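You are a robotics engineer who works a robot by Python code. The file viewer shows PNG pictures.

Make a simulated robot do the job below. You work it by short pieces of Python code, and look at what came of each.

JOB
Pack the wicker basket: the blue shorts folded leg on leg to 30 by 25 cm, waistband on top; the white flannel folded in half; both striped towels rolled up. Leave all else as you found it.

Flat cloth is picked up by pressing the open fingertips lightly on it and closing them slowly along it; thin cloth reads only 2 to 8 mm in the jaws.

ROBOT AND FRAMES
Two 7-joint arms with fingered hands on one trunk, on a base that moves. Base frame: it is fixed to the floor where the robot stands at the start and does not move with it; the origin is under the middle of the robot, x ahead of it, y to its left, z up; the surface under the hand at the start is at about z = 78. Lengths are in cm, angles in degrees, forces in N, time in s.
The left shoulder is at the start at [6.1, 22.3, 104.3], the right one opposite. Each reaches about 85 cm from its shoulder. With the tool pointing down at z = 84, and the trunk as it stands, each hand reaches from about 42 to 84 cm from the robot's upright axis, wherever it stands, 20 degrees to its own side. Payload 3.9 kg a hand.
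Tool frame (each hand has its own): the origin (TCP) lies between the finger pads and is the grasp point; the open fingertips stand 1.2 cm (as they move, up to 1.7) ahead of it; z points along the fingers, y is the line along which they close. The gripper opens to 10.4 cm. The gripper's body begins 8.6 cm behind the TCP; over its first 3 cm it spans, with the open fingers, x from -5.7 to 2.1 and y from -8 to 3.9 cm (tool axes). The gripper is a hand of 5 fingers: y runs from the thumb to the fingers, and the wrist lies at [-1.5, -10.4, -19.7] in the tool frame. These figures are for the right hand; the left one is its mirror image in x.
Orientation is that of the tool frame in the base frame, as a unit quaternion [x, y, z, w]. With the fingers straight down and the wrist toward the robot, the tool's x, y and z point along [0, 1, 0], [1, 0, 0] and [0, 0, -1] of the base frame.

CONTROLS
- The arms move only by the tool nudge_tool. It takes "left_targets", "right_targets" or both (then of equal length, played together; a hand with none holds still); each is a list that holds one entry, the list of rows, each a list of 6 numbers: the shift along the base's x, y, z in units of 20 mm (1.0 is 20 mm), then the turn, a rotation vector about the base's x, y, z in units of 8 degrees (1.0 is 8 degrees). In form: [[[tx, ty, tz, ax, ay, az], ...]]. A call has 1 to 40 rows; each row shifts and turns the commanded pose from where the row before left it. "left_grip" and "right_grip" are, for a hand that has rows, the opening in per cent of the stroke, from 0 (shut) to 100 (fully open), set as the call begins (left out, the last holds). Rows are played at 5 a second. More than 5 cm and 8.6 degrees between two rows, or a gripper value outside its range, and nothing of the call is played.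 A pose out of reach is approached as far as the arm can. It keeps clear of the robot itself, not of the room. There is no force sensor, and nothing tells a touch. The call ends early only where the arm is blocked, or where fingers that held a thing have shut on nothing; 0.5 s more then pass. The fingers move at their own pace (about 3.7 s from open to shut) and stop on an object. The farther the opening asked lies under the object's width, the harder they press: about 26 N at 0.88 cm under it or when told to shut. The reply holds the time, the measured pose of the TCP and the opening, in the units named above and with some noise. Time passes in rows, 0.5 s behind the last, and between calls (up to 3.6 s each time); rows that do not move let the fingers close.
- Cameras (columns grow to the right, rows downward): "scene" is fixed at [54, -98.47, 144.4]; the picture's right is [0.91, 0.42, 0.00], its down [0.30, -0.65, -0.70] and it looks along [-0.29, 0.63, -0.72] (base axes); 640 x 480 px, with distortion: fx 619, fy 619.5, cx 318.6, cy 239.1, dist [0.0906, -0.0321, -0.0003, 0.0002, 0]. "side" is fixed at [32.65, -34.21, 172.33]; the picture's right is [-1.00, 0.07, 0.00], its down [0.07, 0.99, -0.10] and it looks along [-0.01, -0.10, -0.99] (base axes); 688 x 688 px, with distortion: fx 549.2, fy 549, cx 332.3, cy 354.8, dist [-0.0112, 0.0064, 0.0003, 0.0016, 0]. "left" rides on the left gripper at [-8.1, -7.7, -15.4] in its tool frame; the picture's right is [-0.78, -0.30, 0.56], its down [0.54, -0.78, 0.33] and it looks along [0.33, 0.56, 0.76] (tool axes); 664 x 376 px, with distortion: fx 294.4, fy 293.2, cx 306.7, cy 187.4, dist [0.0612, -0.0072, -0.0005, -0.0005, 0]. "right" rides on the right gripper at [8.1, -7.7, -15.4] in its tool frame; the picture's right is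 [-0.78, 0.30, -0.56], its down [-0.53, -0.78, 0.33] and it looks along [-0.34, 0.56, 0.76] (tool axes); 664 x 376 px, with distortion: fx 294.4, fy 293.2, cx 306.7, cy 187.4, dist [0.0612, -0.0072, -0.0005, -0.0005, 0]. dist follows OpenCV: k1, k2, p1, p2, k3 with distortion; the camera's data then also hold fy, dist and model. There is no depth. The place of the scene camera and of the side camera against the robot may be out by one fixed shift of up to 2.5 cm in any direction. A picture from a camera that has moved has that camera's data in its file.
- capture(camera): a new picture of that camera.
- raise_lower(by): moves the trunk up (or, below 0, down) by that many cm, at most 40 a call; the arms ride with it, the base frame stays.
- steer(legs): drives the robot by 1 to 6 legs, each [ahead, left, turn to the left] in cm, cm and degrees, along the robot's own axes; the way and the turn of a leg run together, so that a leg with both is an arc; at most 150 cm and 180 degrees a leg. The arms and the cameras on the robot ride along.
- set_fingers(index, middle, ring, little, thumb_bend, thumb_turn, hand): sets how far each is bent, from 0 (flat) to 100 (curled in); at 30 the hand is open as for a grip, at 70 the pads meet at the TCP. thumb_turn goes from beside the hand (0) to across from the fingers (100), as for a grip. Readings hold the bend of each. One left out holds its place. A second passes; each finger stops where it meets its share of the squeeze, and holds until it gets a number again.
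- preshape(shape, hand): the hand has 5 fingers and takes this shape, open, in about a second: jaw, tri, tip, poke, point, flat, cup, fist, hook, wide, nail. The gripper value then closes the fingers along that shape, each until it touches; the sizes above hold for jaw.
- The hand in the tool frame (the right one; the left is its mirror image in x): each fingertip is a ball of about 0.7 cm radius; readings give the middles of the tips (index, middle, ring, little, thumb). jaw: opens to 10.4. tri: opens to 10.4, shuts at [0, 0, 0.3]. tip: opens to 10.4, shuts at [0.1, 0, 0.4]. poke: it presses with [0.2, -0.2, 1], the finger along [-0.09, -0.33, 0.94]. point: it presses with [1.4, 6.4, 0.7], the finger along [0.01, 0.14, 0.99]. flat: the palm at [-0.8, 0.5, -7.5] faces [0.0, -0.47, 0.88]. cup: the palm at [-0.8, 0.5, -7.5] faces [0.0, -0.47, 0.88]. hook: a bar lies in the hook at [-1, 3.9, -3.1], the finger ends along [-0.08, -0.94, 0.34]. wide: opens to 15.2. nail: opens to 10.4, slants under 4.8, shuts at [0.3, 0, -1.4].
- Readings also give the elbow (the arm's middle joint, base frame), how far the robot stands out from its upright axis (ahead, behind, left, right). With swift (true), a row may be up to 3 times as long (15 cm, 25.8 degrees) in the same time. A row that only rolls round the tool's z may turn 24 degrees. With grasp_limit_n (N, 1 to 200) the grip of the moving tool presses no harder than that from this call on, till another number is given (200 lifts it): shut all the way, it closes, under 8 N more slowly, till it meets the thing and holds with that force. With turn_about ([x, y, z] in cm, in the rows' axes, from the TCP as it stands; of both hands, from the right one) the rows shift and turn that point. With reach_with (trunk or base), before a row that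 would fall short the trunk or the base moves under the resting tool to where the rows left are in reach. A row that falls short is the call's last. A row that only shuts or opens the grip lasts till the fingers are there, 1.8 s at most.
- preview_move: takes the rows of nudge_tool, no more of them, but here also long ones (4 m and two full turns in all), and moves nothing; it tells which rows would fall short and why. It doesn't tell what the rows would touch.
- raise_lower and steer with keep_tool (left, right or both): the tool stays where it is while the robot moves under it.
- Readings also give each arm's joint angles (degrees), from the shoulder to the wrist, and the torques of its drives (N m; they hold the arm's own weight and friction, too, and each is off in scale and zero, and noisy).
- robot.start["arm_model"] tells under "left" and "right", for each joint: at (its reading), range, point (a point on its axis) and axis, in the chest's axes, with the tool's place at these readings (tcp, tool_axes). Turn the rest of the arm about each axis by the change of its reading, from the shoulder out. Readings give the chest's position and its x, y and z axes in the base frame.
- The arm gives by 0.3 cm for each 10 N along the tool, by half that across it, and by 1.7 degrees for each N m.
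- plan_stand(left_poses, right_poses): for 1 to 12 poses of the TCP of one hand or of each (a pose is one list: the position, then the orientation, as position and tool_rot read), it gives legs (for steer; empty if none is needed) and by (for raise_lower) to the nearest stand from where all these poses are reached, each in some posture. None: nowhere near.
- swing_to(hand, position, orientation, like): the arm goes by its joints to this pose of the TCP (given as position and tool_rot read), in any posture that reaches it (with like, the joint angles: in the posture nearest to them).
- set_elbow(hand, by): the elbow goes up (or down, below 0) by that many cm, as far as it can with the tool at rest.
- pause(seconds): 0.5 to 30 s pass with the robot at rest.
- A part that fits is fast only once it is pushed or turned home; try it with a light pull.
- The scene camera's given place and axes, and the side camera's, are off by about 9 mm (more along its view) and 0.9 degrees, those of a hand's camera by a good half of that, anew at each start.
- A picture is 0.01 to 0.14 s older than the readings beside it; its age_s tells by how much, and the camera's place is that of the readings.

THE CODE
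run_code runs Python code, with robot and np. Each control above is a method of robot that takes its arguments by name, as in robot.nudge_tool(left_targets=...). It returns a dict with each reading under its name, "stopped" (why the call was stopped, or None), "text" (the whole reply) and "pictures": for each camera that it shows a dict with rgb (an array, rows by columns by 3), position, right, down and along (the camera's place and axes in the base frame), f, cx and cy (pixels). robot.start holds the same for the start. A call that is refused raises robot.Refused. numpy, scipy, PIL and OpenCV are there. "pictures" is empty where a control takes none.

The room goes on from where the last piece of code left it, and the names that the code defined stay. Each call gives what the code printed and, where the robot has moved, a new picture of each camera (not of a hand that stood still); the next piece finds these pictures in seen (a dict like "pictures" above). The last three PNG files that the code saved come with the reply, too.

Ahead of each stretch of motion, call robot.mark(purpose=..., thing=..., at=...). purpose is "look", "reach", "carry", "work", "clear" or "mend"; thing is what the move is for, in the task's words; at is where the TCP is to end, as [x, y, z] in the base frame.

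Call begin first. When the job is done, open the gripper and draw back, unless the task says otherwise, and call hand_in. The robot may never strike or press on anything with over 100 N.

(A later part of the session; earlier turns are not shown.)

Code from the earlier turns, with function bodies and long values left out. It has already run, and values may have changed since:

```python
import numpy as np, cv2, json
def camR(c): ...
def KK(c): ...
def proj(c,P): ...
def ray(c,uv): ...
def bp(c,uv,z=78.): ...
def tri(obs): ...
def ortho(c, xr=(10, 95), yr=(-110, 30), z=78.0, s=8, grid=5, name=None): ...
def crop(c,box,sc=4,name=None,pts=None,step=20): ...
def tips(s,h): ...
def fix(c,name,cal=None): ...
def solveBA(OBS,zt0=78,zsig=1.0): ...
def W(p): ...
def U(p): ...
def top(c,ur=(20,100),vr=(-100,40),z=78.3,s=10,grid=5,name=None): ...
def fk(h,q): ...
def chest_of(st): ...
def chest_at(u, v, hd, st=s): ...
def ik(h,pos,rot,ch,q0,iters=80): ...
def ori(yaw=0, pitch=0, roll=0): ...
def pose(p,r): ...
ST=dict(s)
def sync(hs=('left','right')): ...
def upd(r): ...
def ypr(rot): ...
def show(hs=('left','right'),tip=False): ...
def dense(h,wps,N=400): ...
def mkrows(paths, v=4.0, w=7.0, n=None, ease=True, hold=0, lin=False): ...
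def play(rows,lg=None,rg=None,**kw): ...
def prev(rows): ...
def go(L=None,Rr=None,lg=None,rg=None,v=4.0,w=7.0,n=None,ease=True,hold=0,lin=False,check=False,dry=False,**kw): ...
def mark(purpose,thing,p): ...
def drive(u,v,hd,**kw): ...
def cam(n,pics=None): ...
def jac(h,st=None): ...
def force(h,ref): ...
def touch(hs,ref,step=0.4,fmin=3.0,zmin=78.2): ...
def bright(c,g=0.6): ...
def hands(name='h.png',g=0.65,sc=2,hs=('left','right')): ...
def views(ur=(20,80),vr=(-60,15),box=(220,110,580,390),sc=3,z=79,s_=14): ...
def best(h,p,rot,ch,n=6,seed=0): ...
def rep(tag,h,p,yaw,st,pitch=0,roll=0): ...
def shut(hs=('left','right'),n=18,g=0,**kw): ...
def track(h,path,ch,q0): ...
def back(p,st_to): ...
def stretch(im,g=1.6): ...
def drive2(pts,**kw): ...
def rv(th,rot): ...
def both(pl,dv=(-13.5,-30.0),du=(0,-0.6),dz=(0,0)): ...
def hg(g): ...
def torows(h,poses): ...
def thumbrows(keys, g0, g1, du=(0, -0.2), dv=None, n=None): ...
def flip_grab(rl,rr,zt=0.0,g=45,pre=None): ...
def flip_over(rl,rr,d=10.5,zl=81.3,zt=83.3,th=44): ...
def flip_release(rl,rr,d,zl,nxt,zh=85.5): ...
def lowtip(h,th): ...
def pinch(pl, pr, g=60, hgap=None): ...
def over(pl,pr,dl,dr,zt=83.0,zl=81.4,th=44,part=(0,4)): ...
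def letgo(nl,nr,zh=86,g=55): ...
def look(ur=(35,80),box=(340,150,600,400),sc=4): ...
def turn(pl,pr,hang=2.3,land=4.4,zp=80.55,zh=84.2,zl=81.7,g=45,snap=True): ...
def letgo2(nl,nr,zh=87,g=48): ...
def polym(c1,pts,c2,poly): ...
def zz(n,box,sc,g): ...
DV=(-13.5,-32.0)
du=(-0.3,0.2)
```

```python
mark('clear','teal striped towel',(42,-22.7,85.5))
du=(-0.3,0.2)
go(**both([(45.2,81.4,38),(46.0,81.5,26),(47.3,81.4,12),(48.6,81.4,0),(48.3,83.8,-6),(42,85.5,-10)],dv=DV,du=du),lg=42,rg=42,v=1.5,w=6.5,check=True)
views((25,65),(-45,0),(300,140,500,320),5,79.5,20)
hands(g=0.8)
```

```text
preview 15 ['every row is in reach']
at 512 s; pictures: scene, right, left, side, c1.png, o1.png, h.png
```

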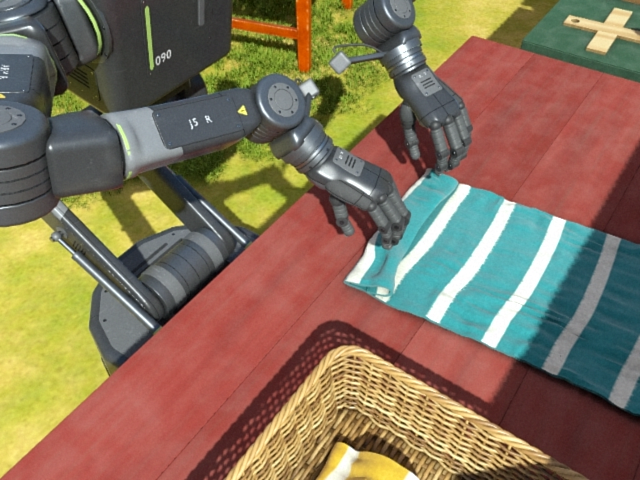

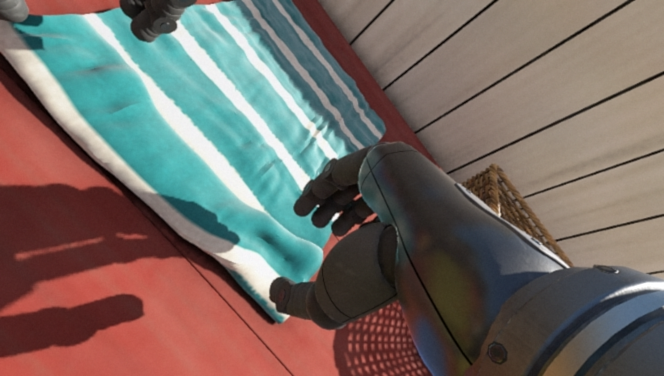

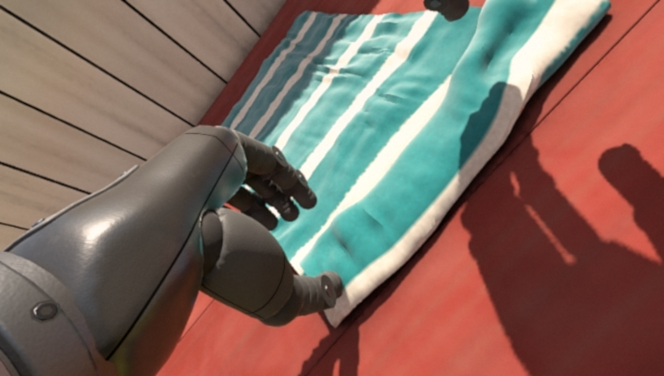

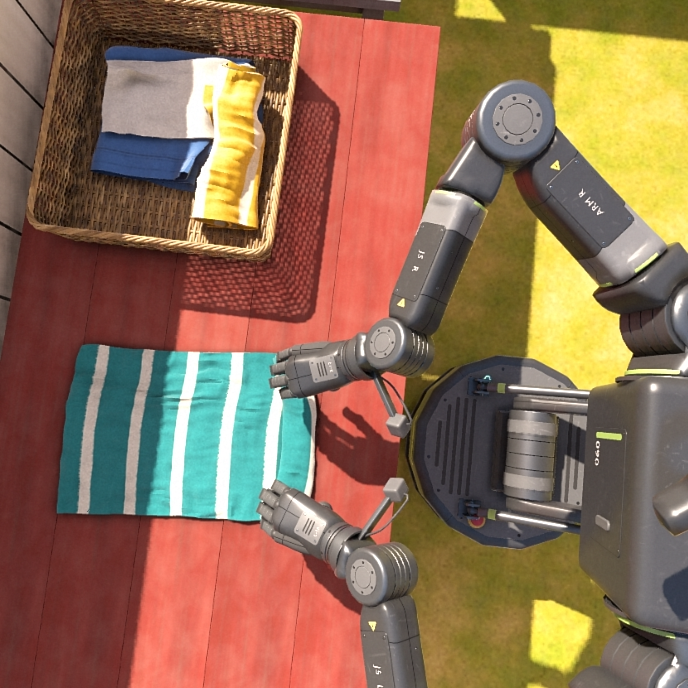

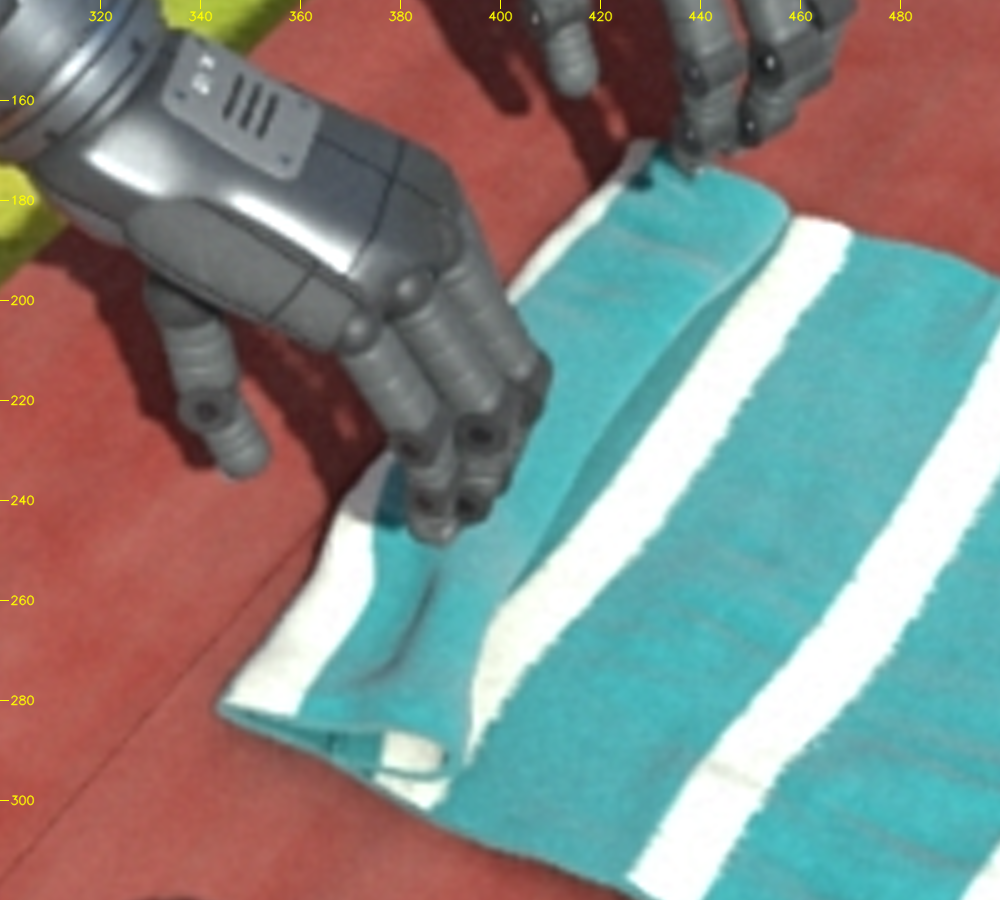

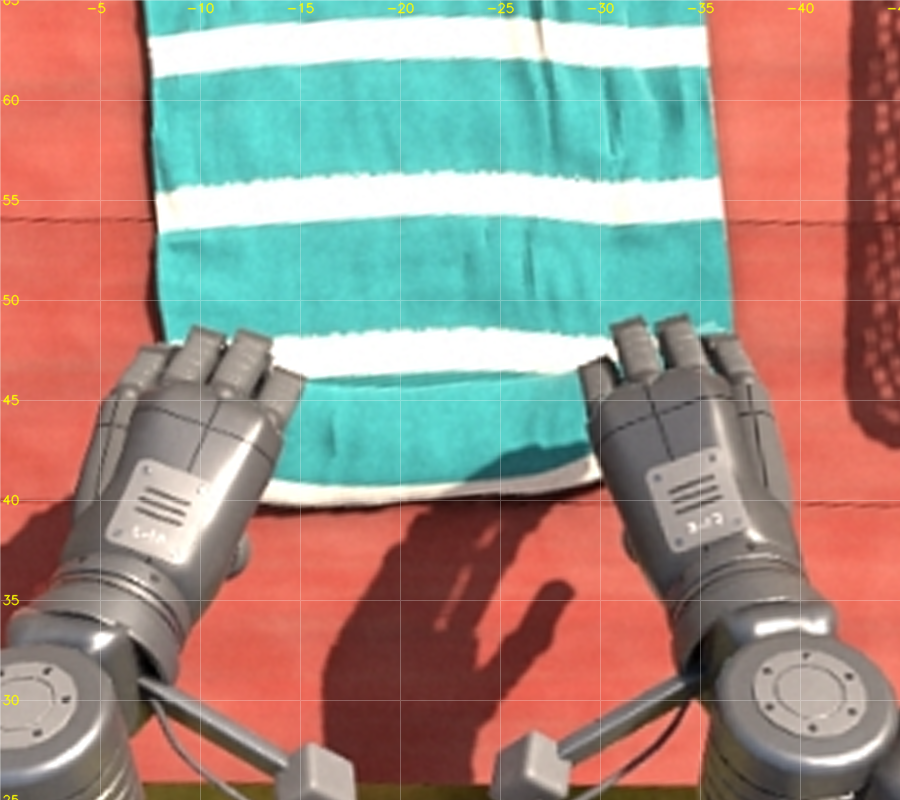

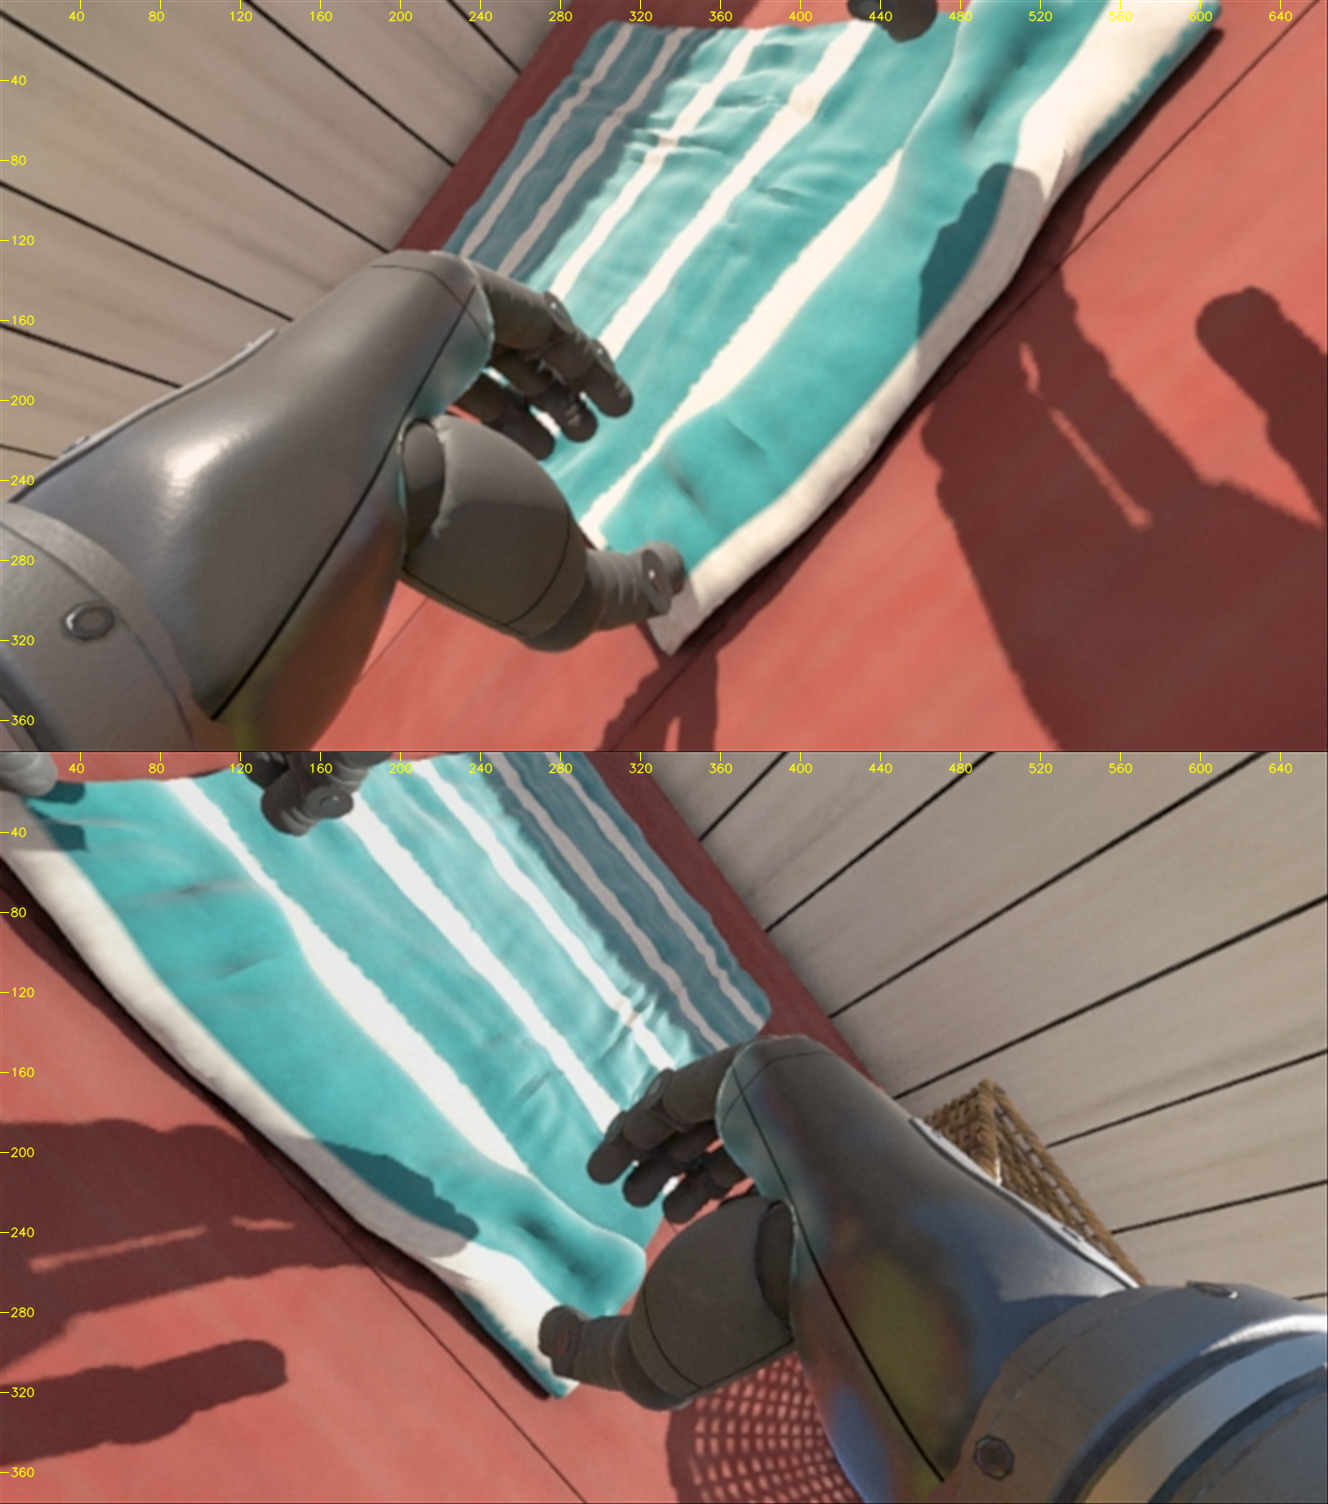

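```python
cl=cam('left');cr=cam('right')
print([U(bp(cl,p,78.6))[0].round(1).tolist() for p in [(336,325),(360,298),(400,256),(500,135),(540,82),(606,14)]])
print([U(bp(cr,p,78.6))[0].round(1).tolist() for p in [(280,320),(240,275),(228,258),(180,228),(20,70)]])
def pin2(pl,pr,g=42,z0=79.65,z1=79.5,th=-14):
    du=(pl,pr)
    go(**both([(0,z0+2.4,th+1),(0,z0,th)],dv=DV,du=du),lg=g,rg=g,v=1.6,w=5,check=True)
    a=(U(ST['left_position'])[2],U(ST['right_position'])[2])
    go(**both([(0.2,z1,th+2)],dv=DV,du=du),lg=0,rg=0,n=int(np.ceil((hg(g)-0.72)/0.28))+1,ease=False,hold=2)
    print('z',np.round(a,2),U(ST['left_position'])[2].round(2),U(ST['right_position'])[2].round(2),'bend',ST['left_bend'],ST['right_bend'],'gap',ST['left_finger_gap'],ST['right_finger_gap'],'low',round(lowtip('left',44),2),round(lowtip('right',44),2))
DV=(-13.6,-31.6)
mark('work','teal striped towel',(37,-22.6,82))
pin2(40.4,41.5)
go(**both([(-1.8,80.5,-10),(-3.4,81.8,-3)],dv=DV,du=(40.4,41.3)),v=1.5,w=5,check=True)
views((25,65),(-45,0),(280,140,480,320),5,79.0,20)
hands(g=0.8)
```

```text
[[40.3, -8.8, 78.6], [40.3, -11.6, 78.6], [40.1, -16.0, 78.6], [40.8, -26.8, 78.6], [41.3, -31.1, 78.6], [41.1, -36.3, 78.6]]
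[[41.8, -36.6, 78.6], [41.8, -31.7, 78.6], [42.0, -30.1, 78.6], [40.8, -26.0, 78.6], [40.3, -12.1, 78.6]]
preview 5 ['every row is in reach']
z [80.   79.95] 79.94 79.85 bend [65.0, 69.0, 71.0, 71.0, 70.0, 100.0] [68.0, 69.0, 71.0, 71.0, 69.0, 100.0] gap 0.0 0.09 low -1.01 -1.15
preview 4 ['every row is in reach']
at 519 s; pictures: scene, right, left, side, c1.png, o1.png, h.png
```

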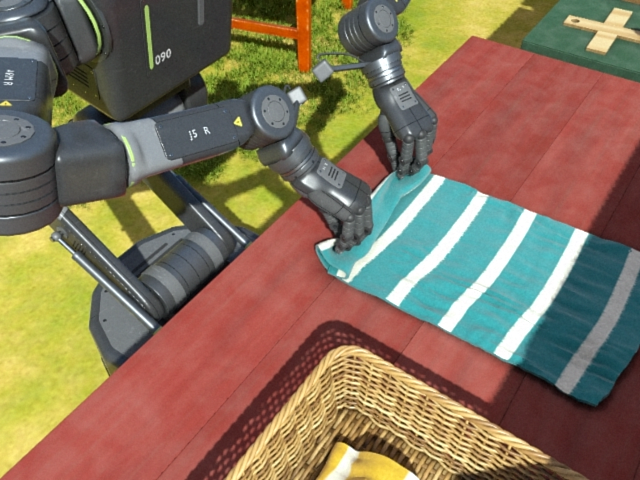

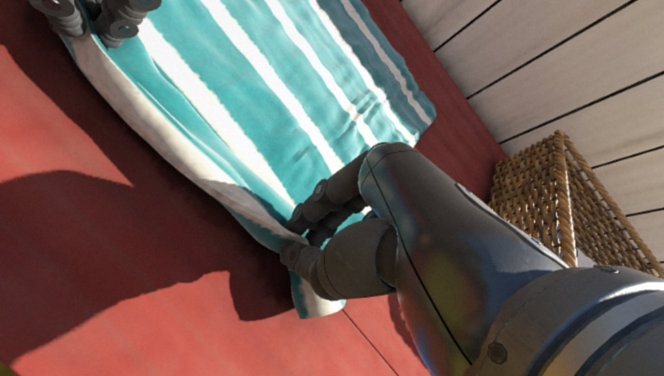

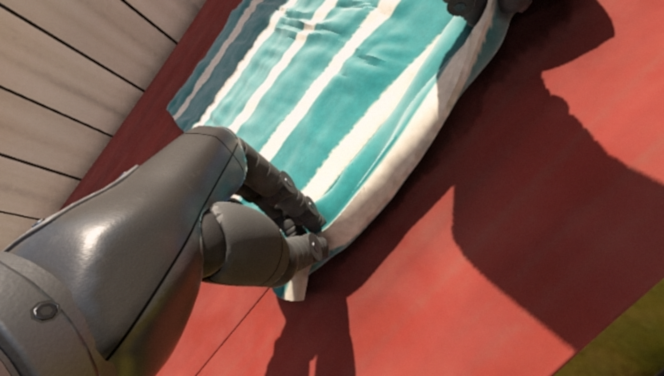

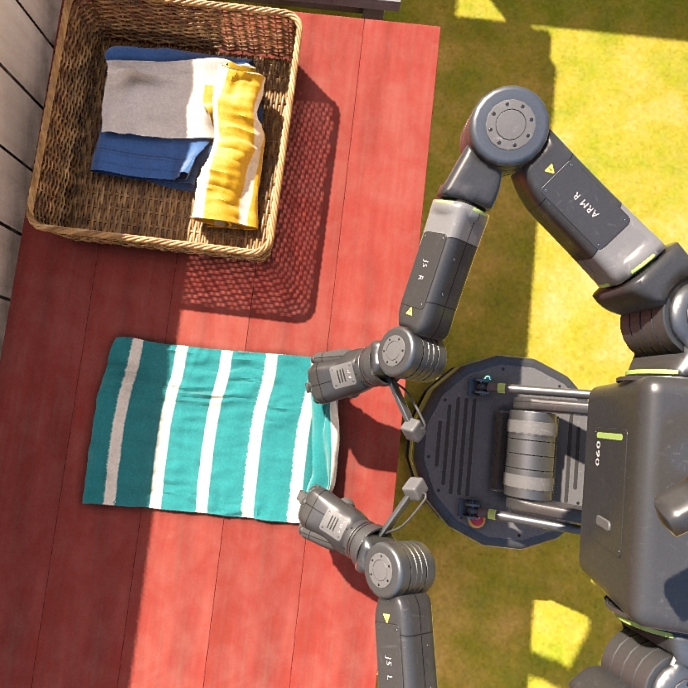

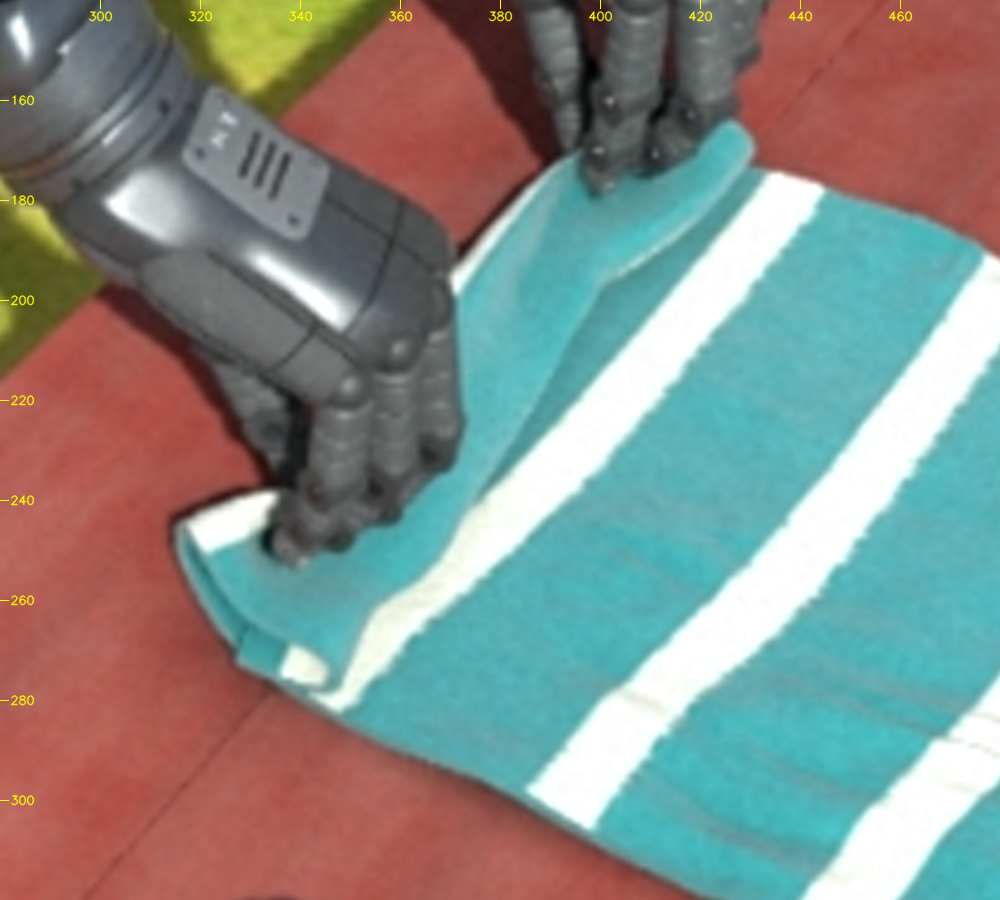

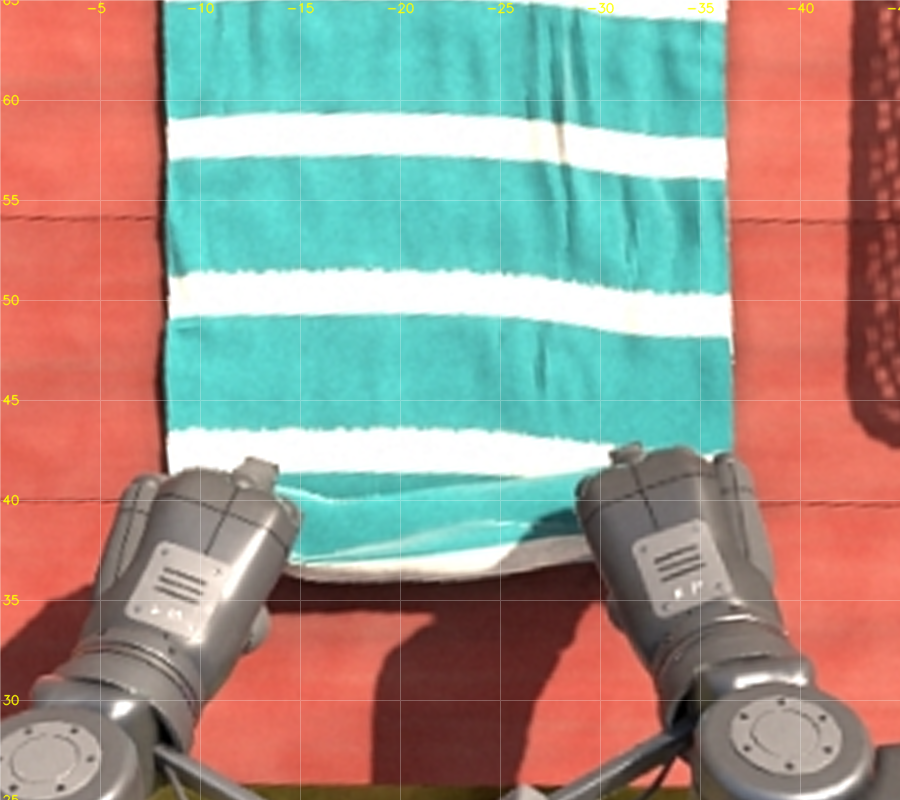

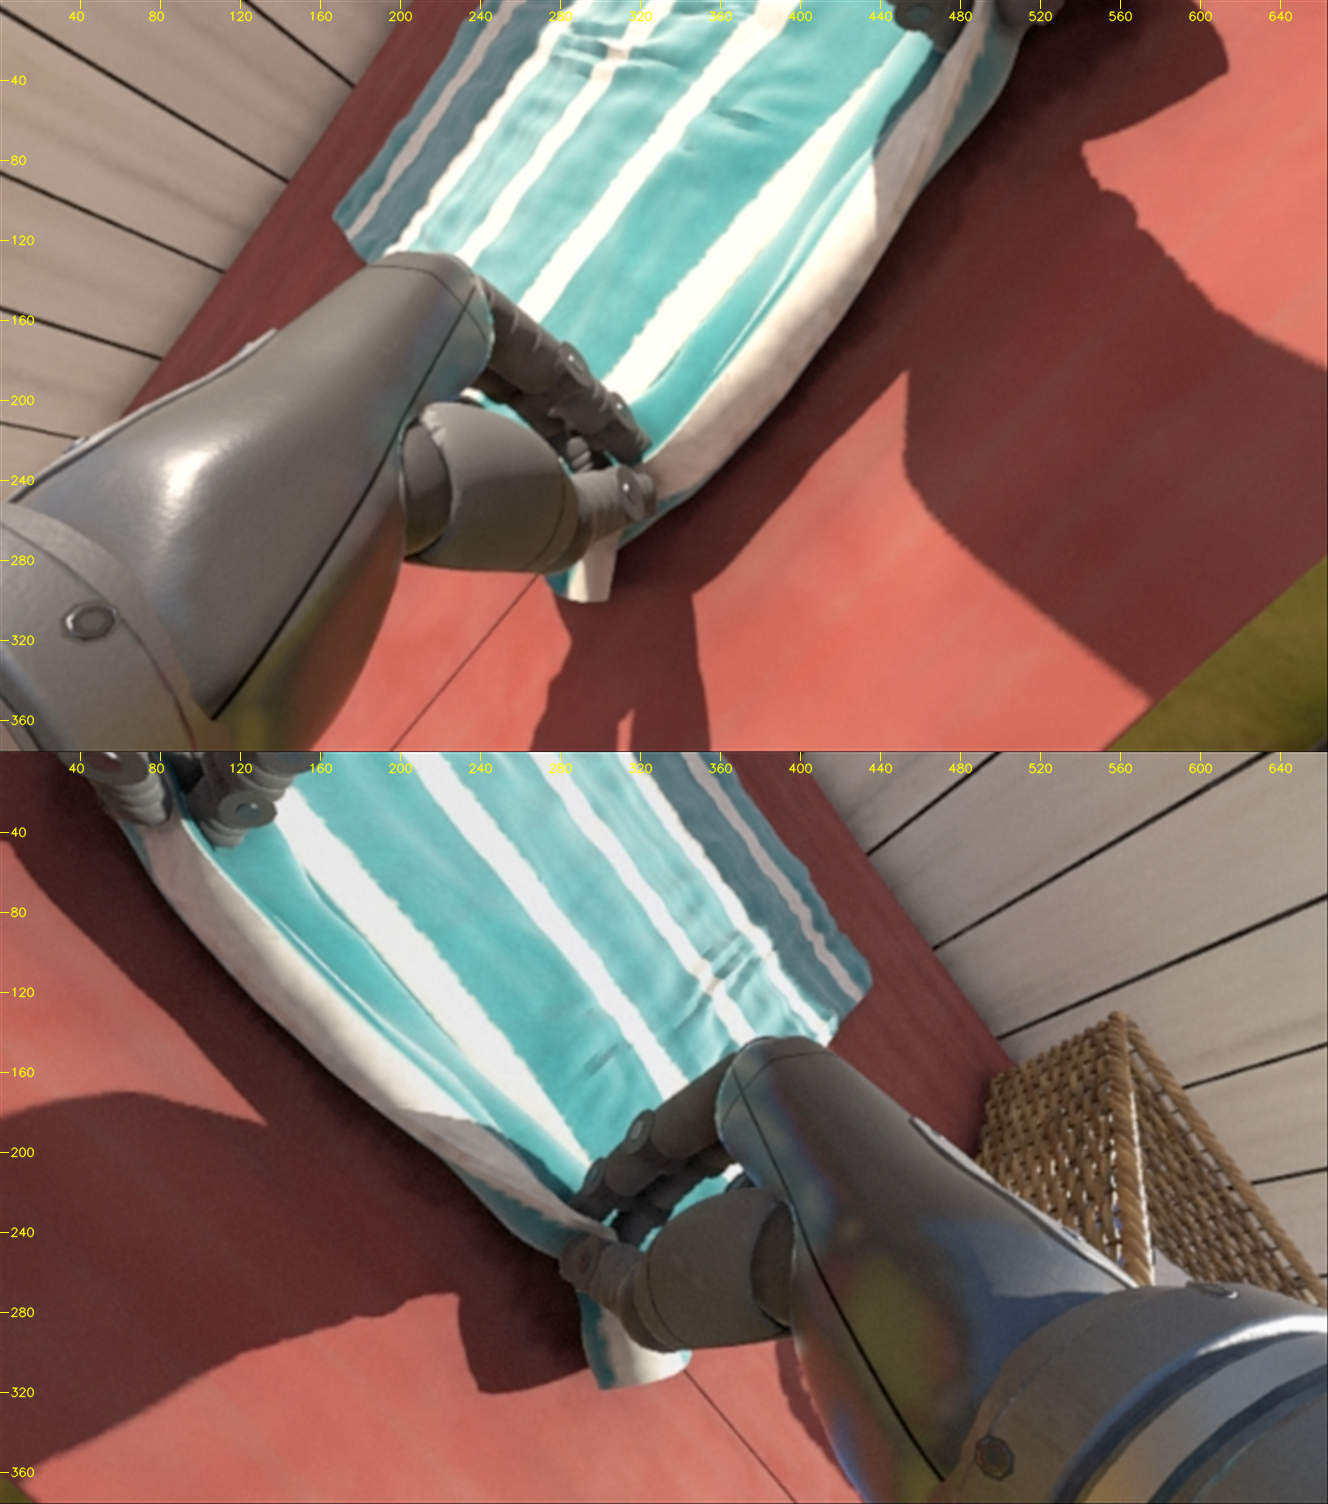

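```python
mark('work','teal striped towel',(44.6,-22.6,81.6))
du=(-0.35,0.25)
go(**both([(39.0,83.1,10),(41.9,83.1,28),(44.6,81.6,44)],dv=DV,du=du),v=1.8,w=6,check=True)
views((25,65),(-45,0),(300,140,500,320),5,79.5,20)
hands(g=0.8)
```

```text
preview 10 ['every row is in reach']
at 521 s; pictures: scene, right, left, side, c1.png, o1.png, h.png
```

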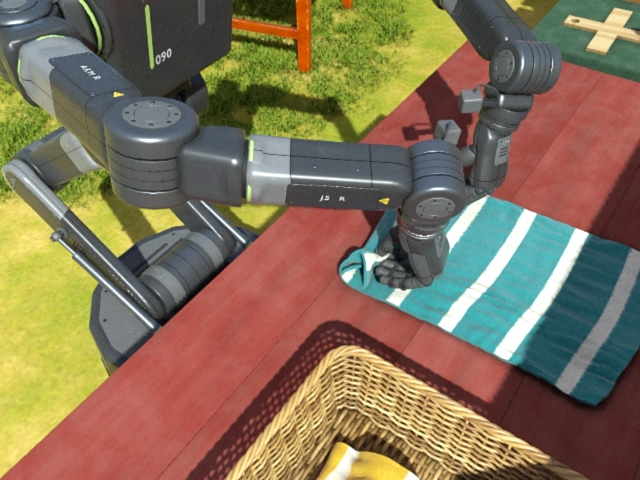

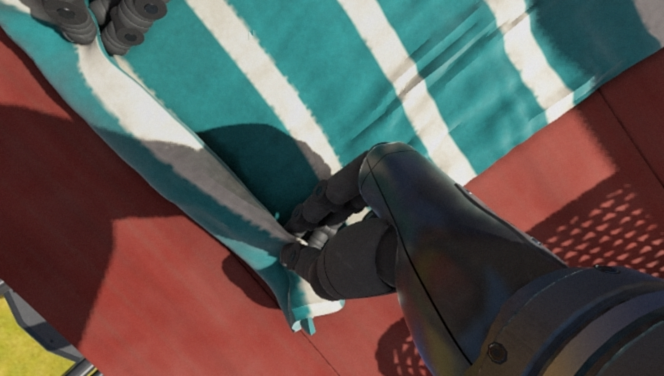

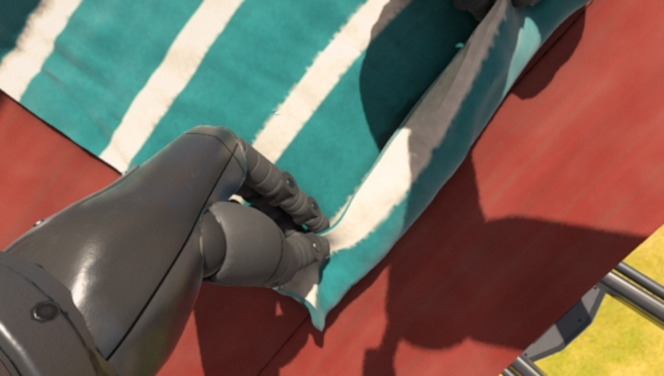

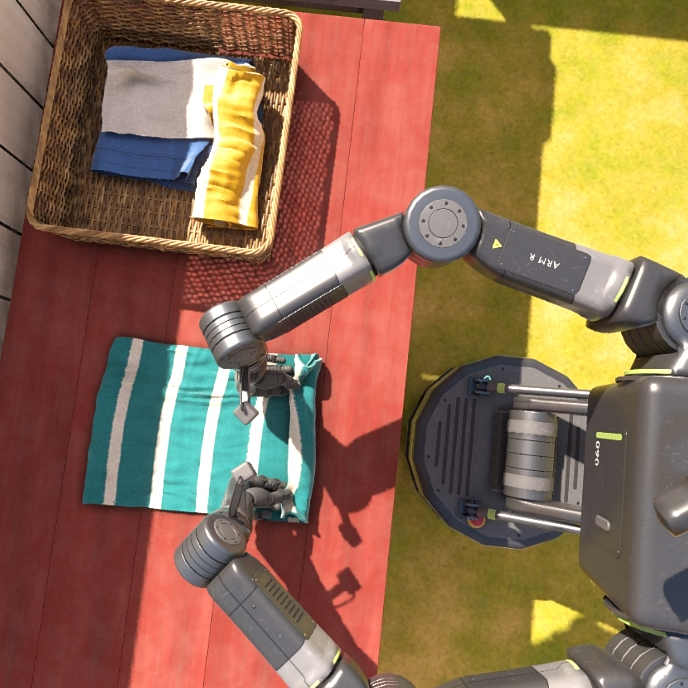

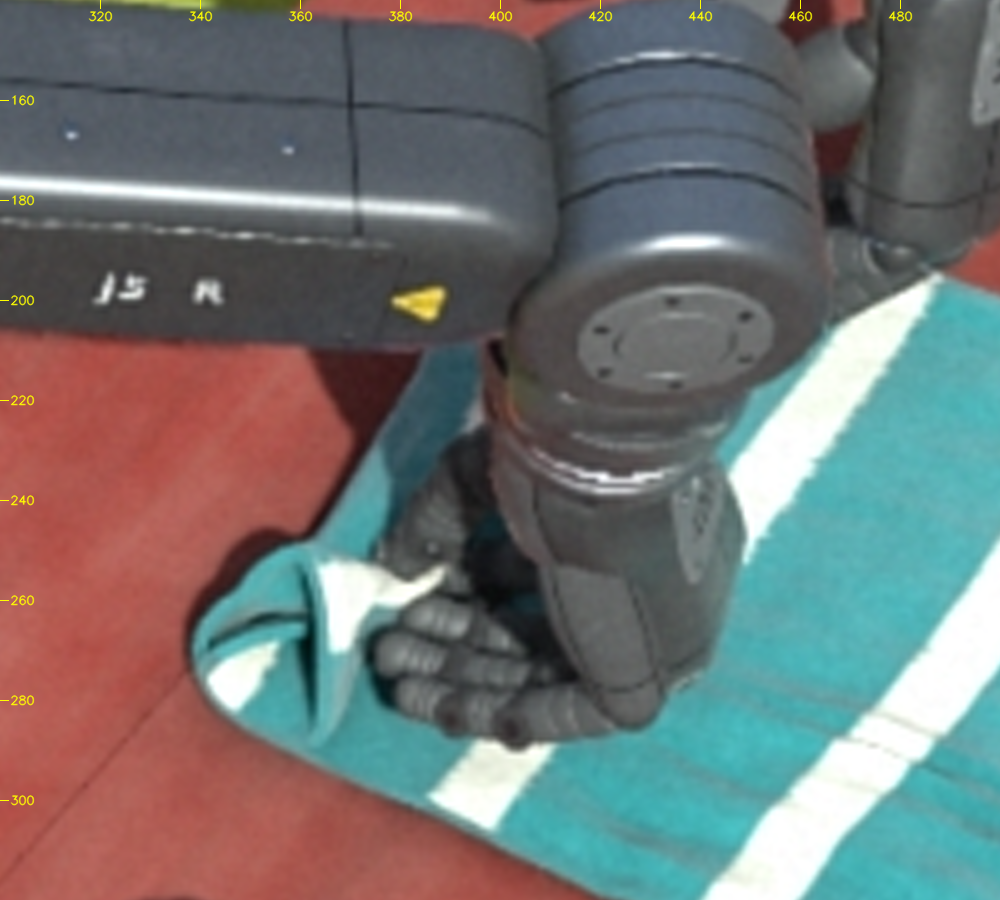

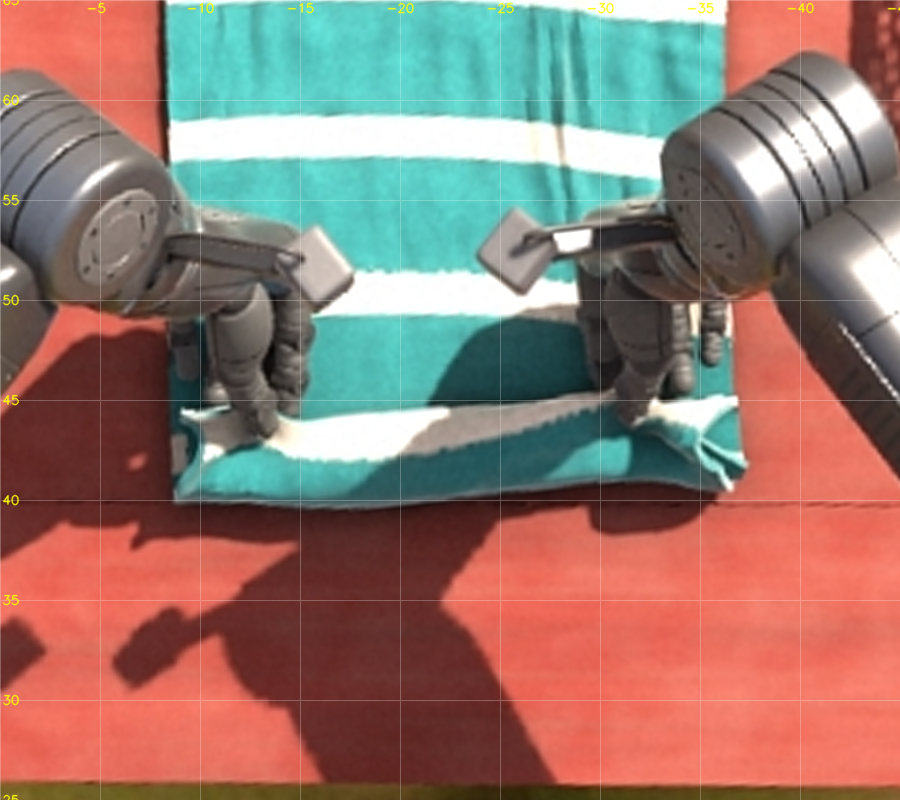

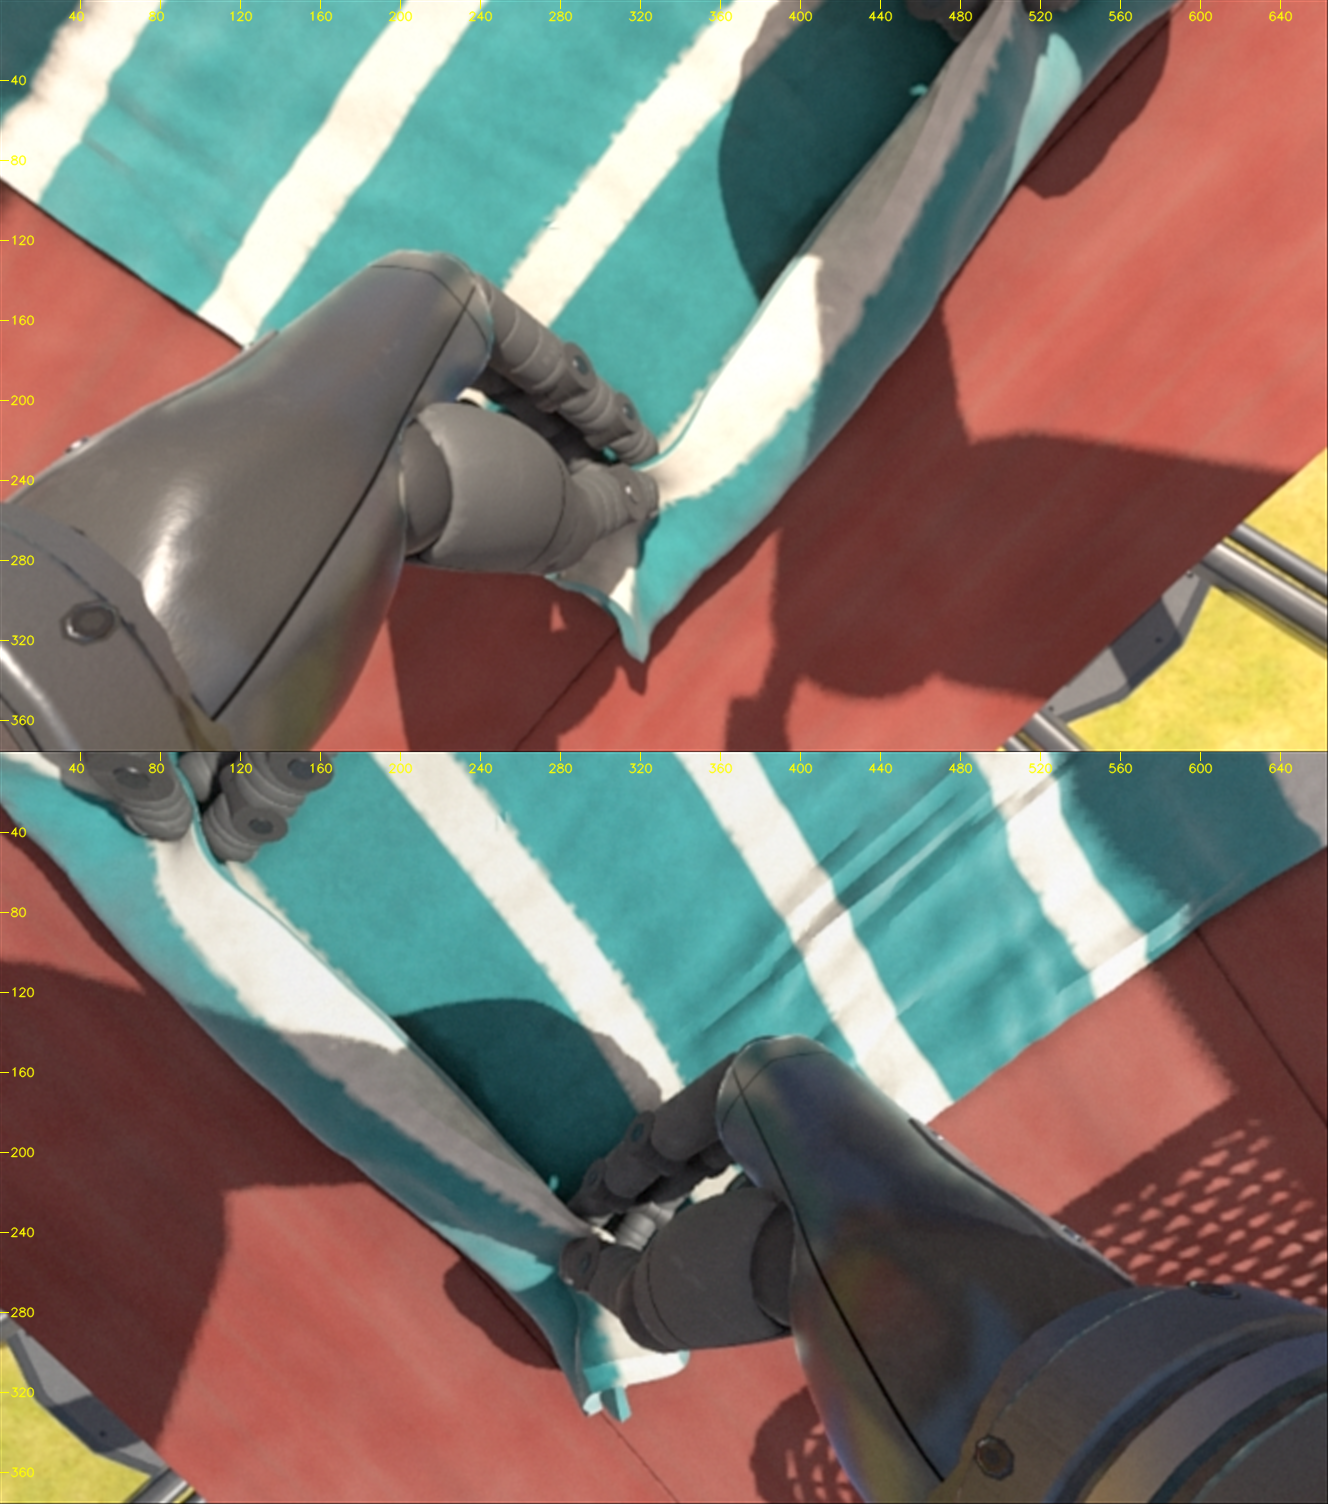

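```python
mark('clear','teal striped towel',(41.5,-22.6,85.5))
du=(0,0.2)
go(**both([(45.3,81.7,39),(46.0,81.9,27),(47.2,81.9,13),(48.3,82.0,1),(48.0,84.2,-6),(41.5,85.5,-12)],dv=DV,du=du),lg=42,rg=42,v=1.5,w=6.5,check=True)
views((25,65),(-45,0),(300,140,500,320),5,79.5,20)
hands(g=0.8)
```

```text
preview 15 ['every row is in reach']
at 525 s; pictures: scene, right, left, side, c1.png, o1.png, h.png
```

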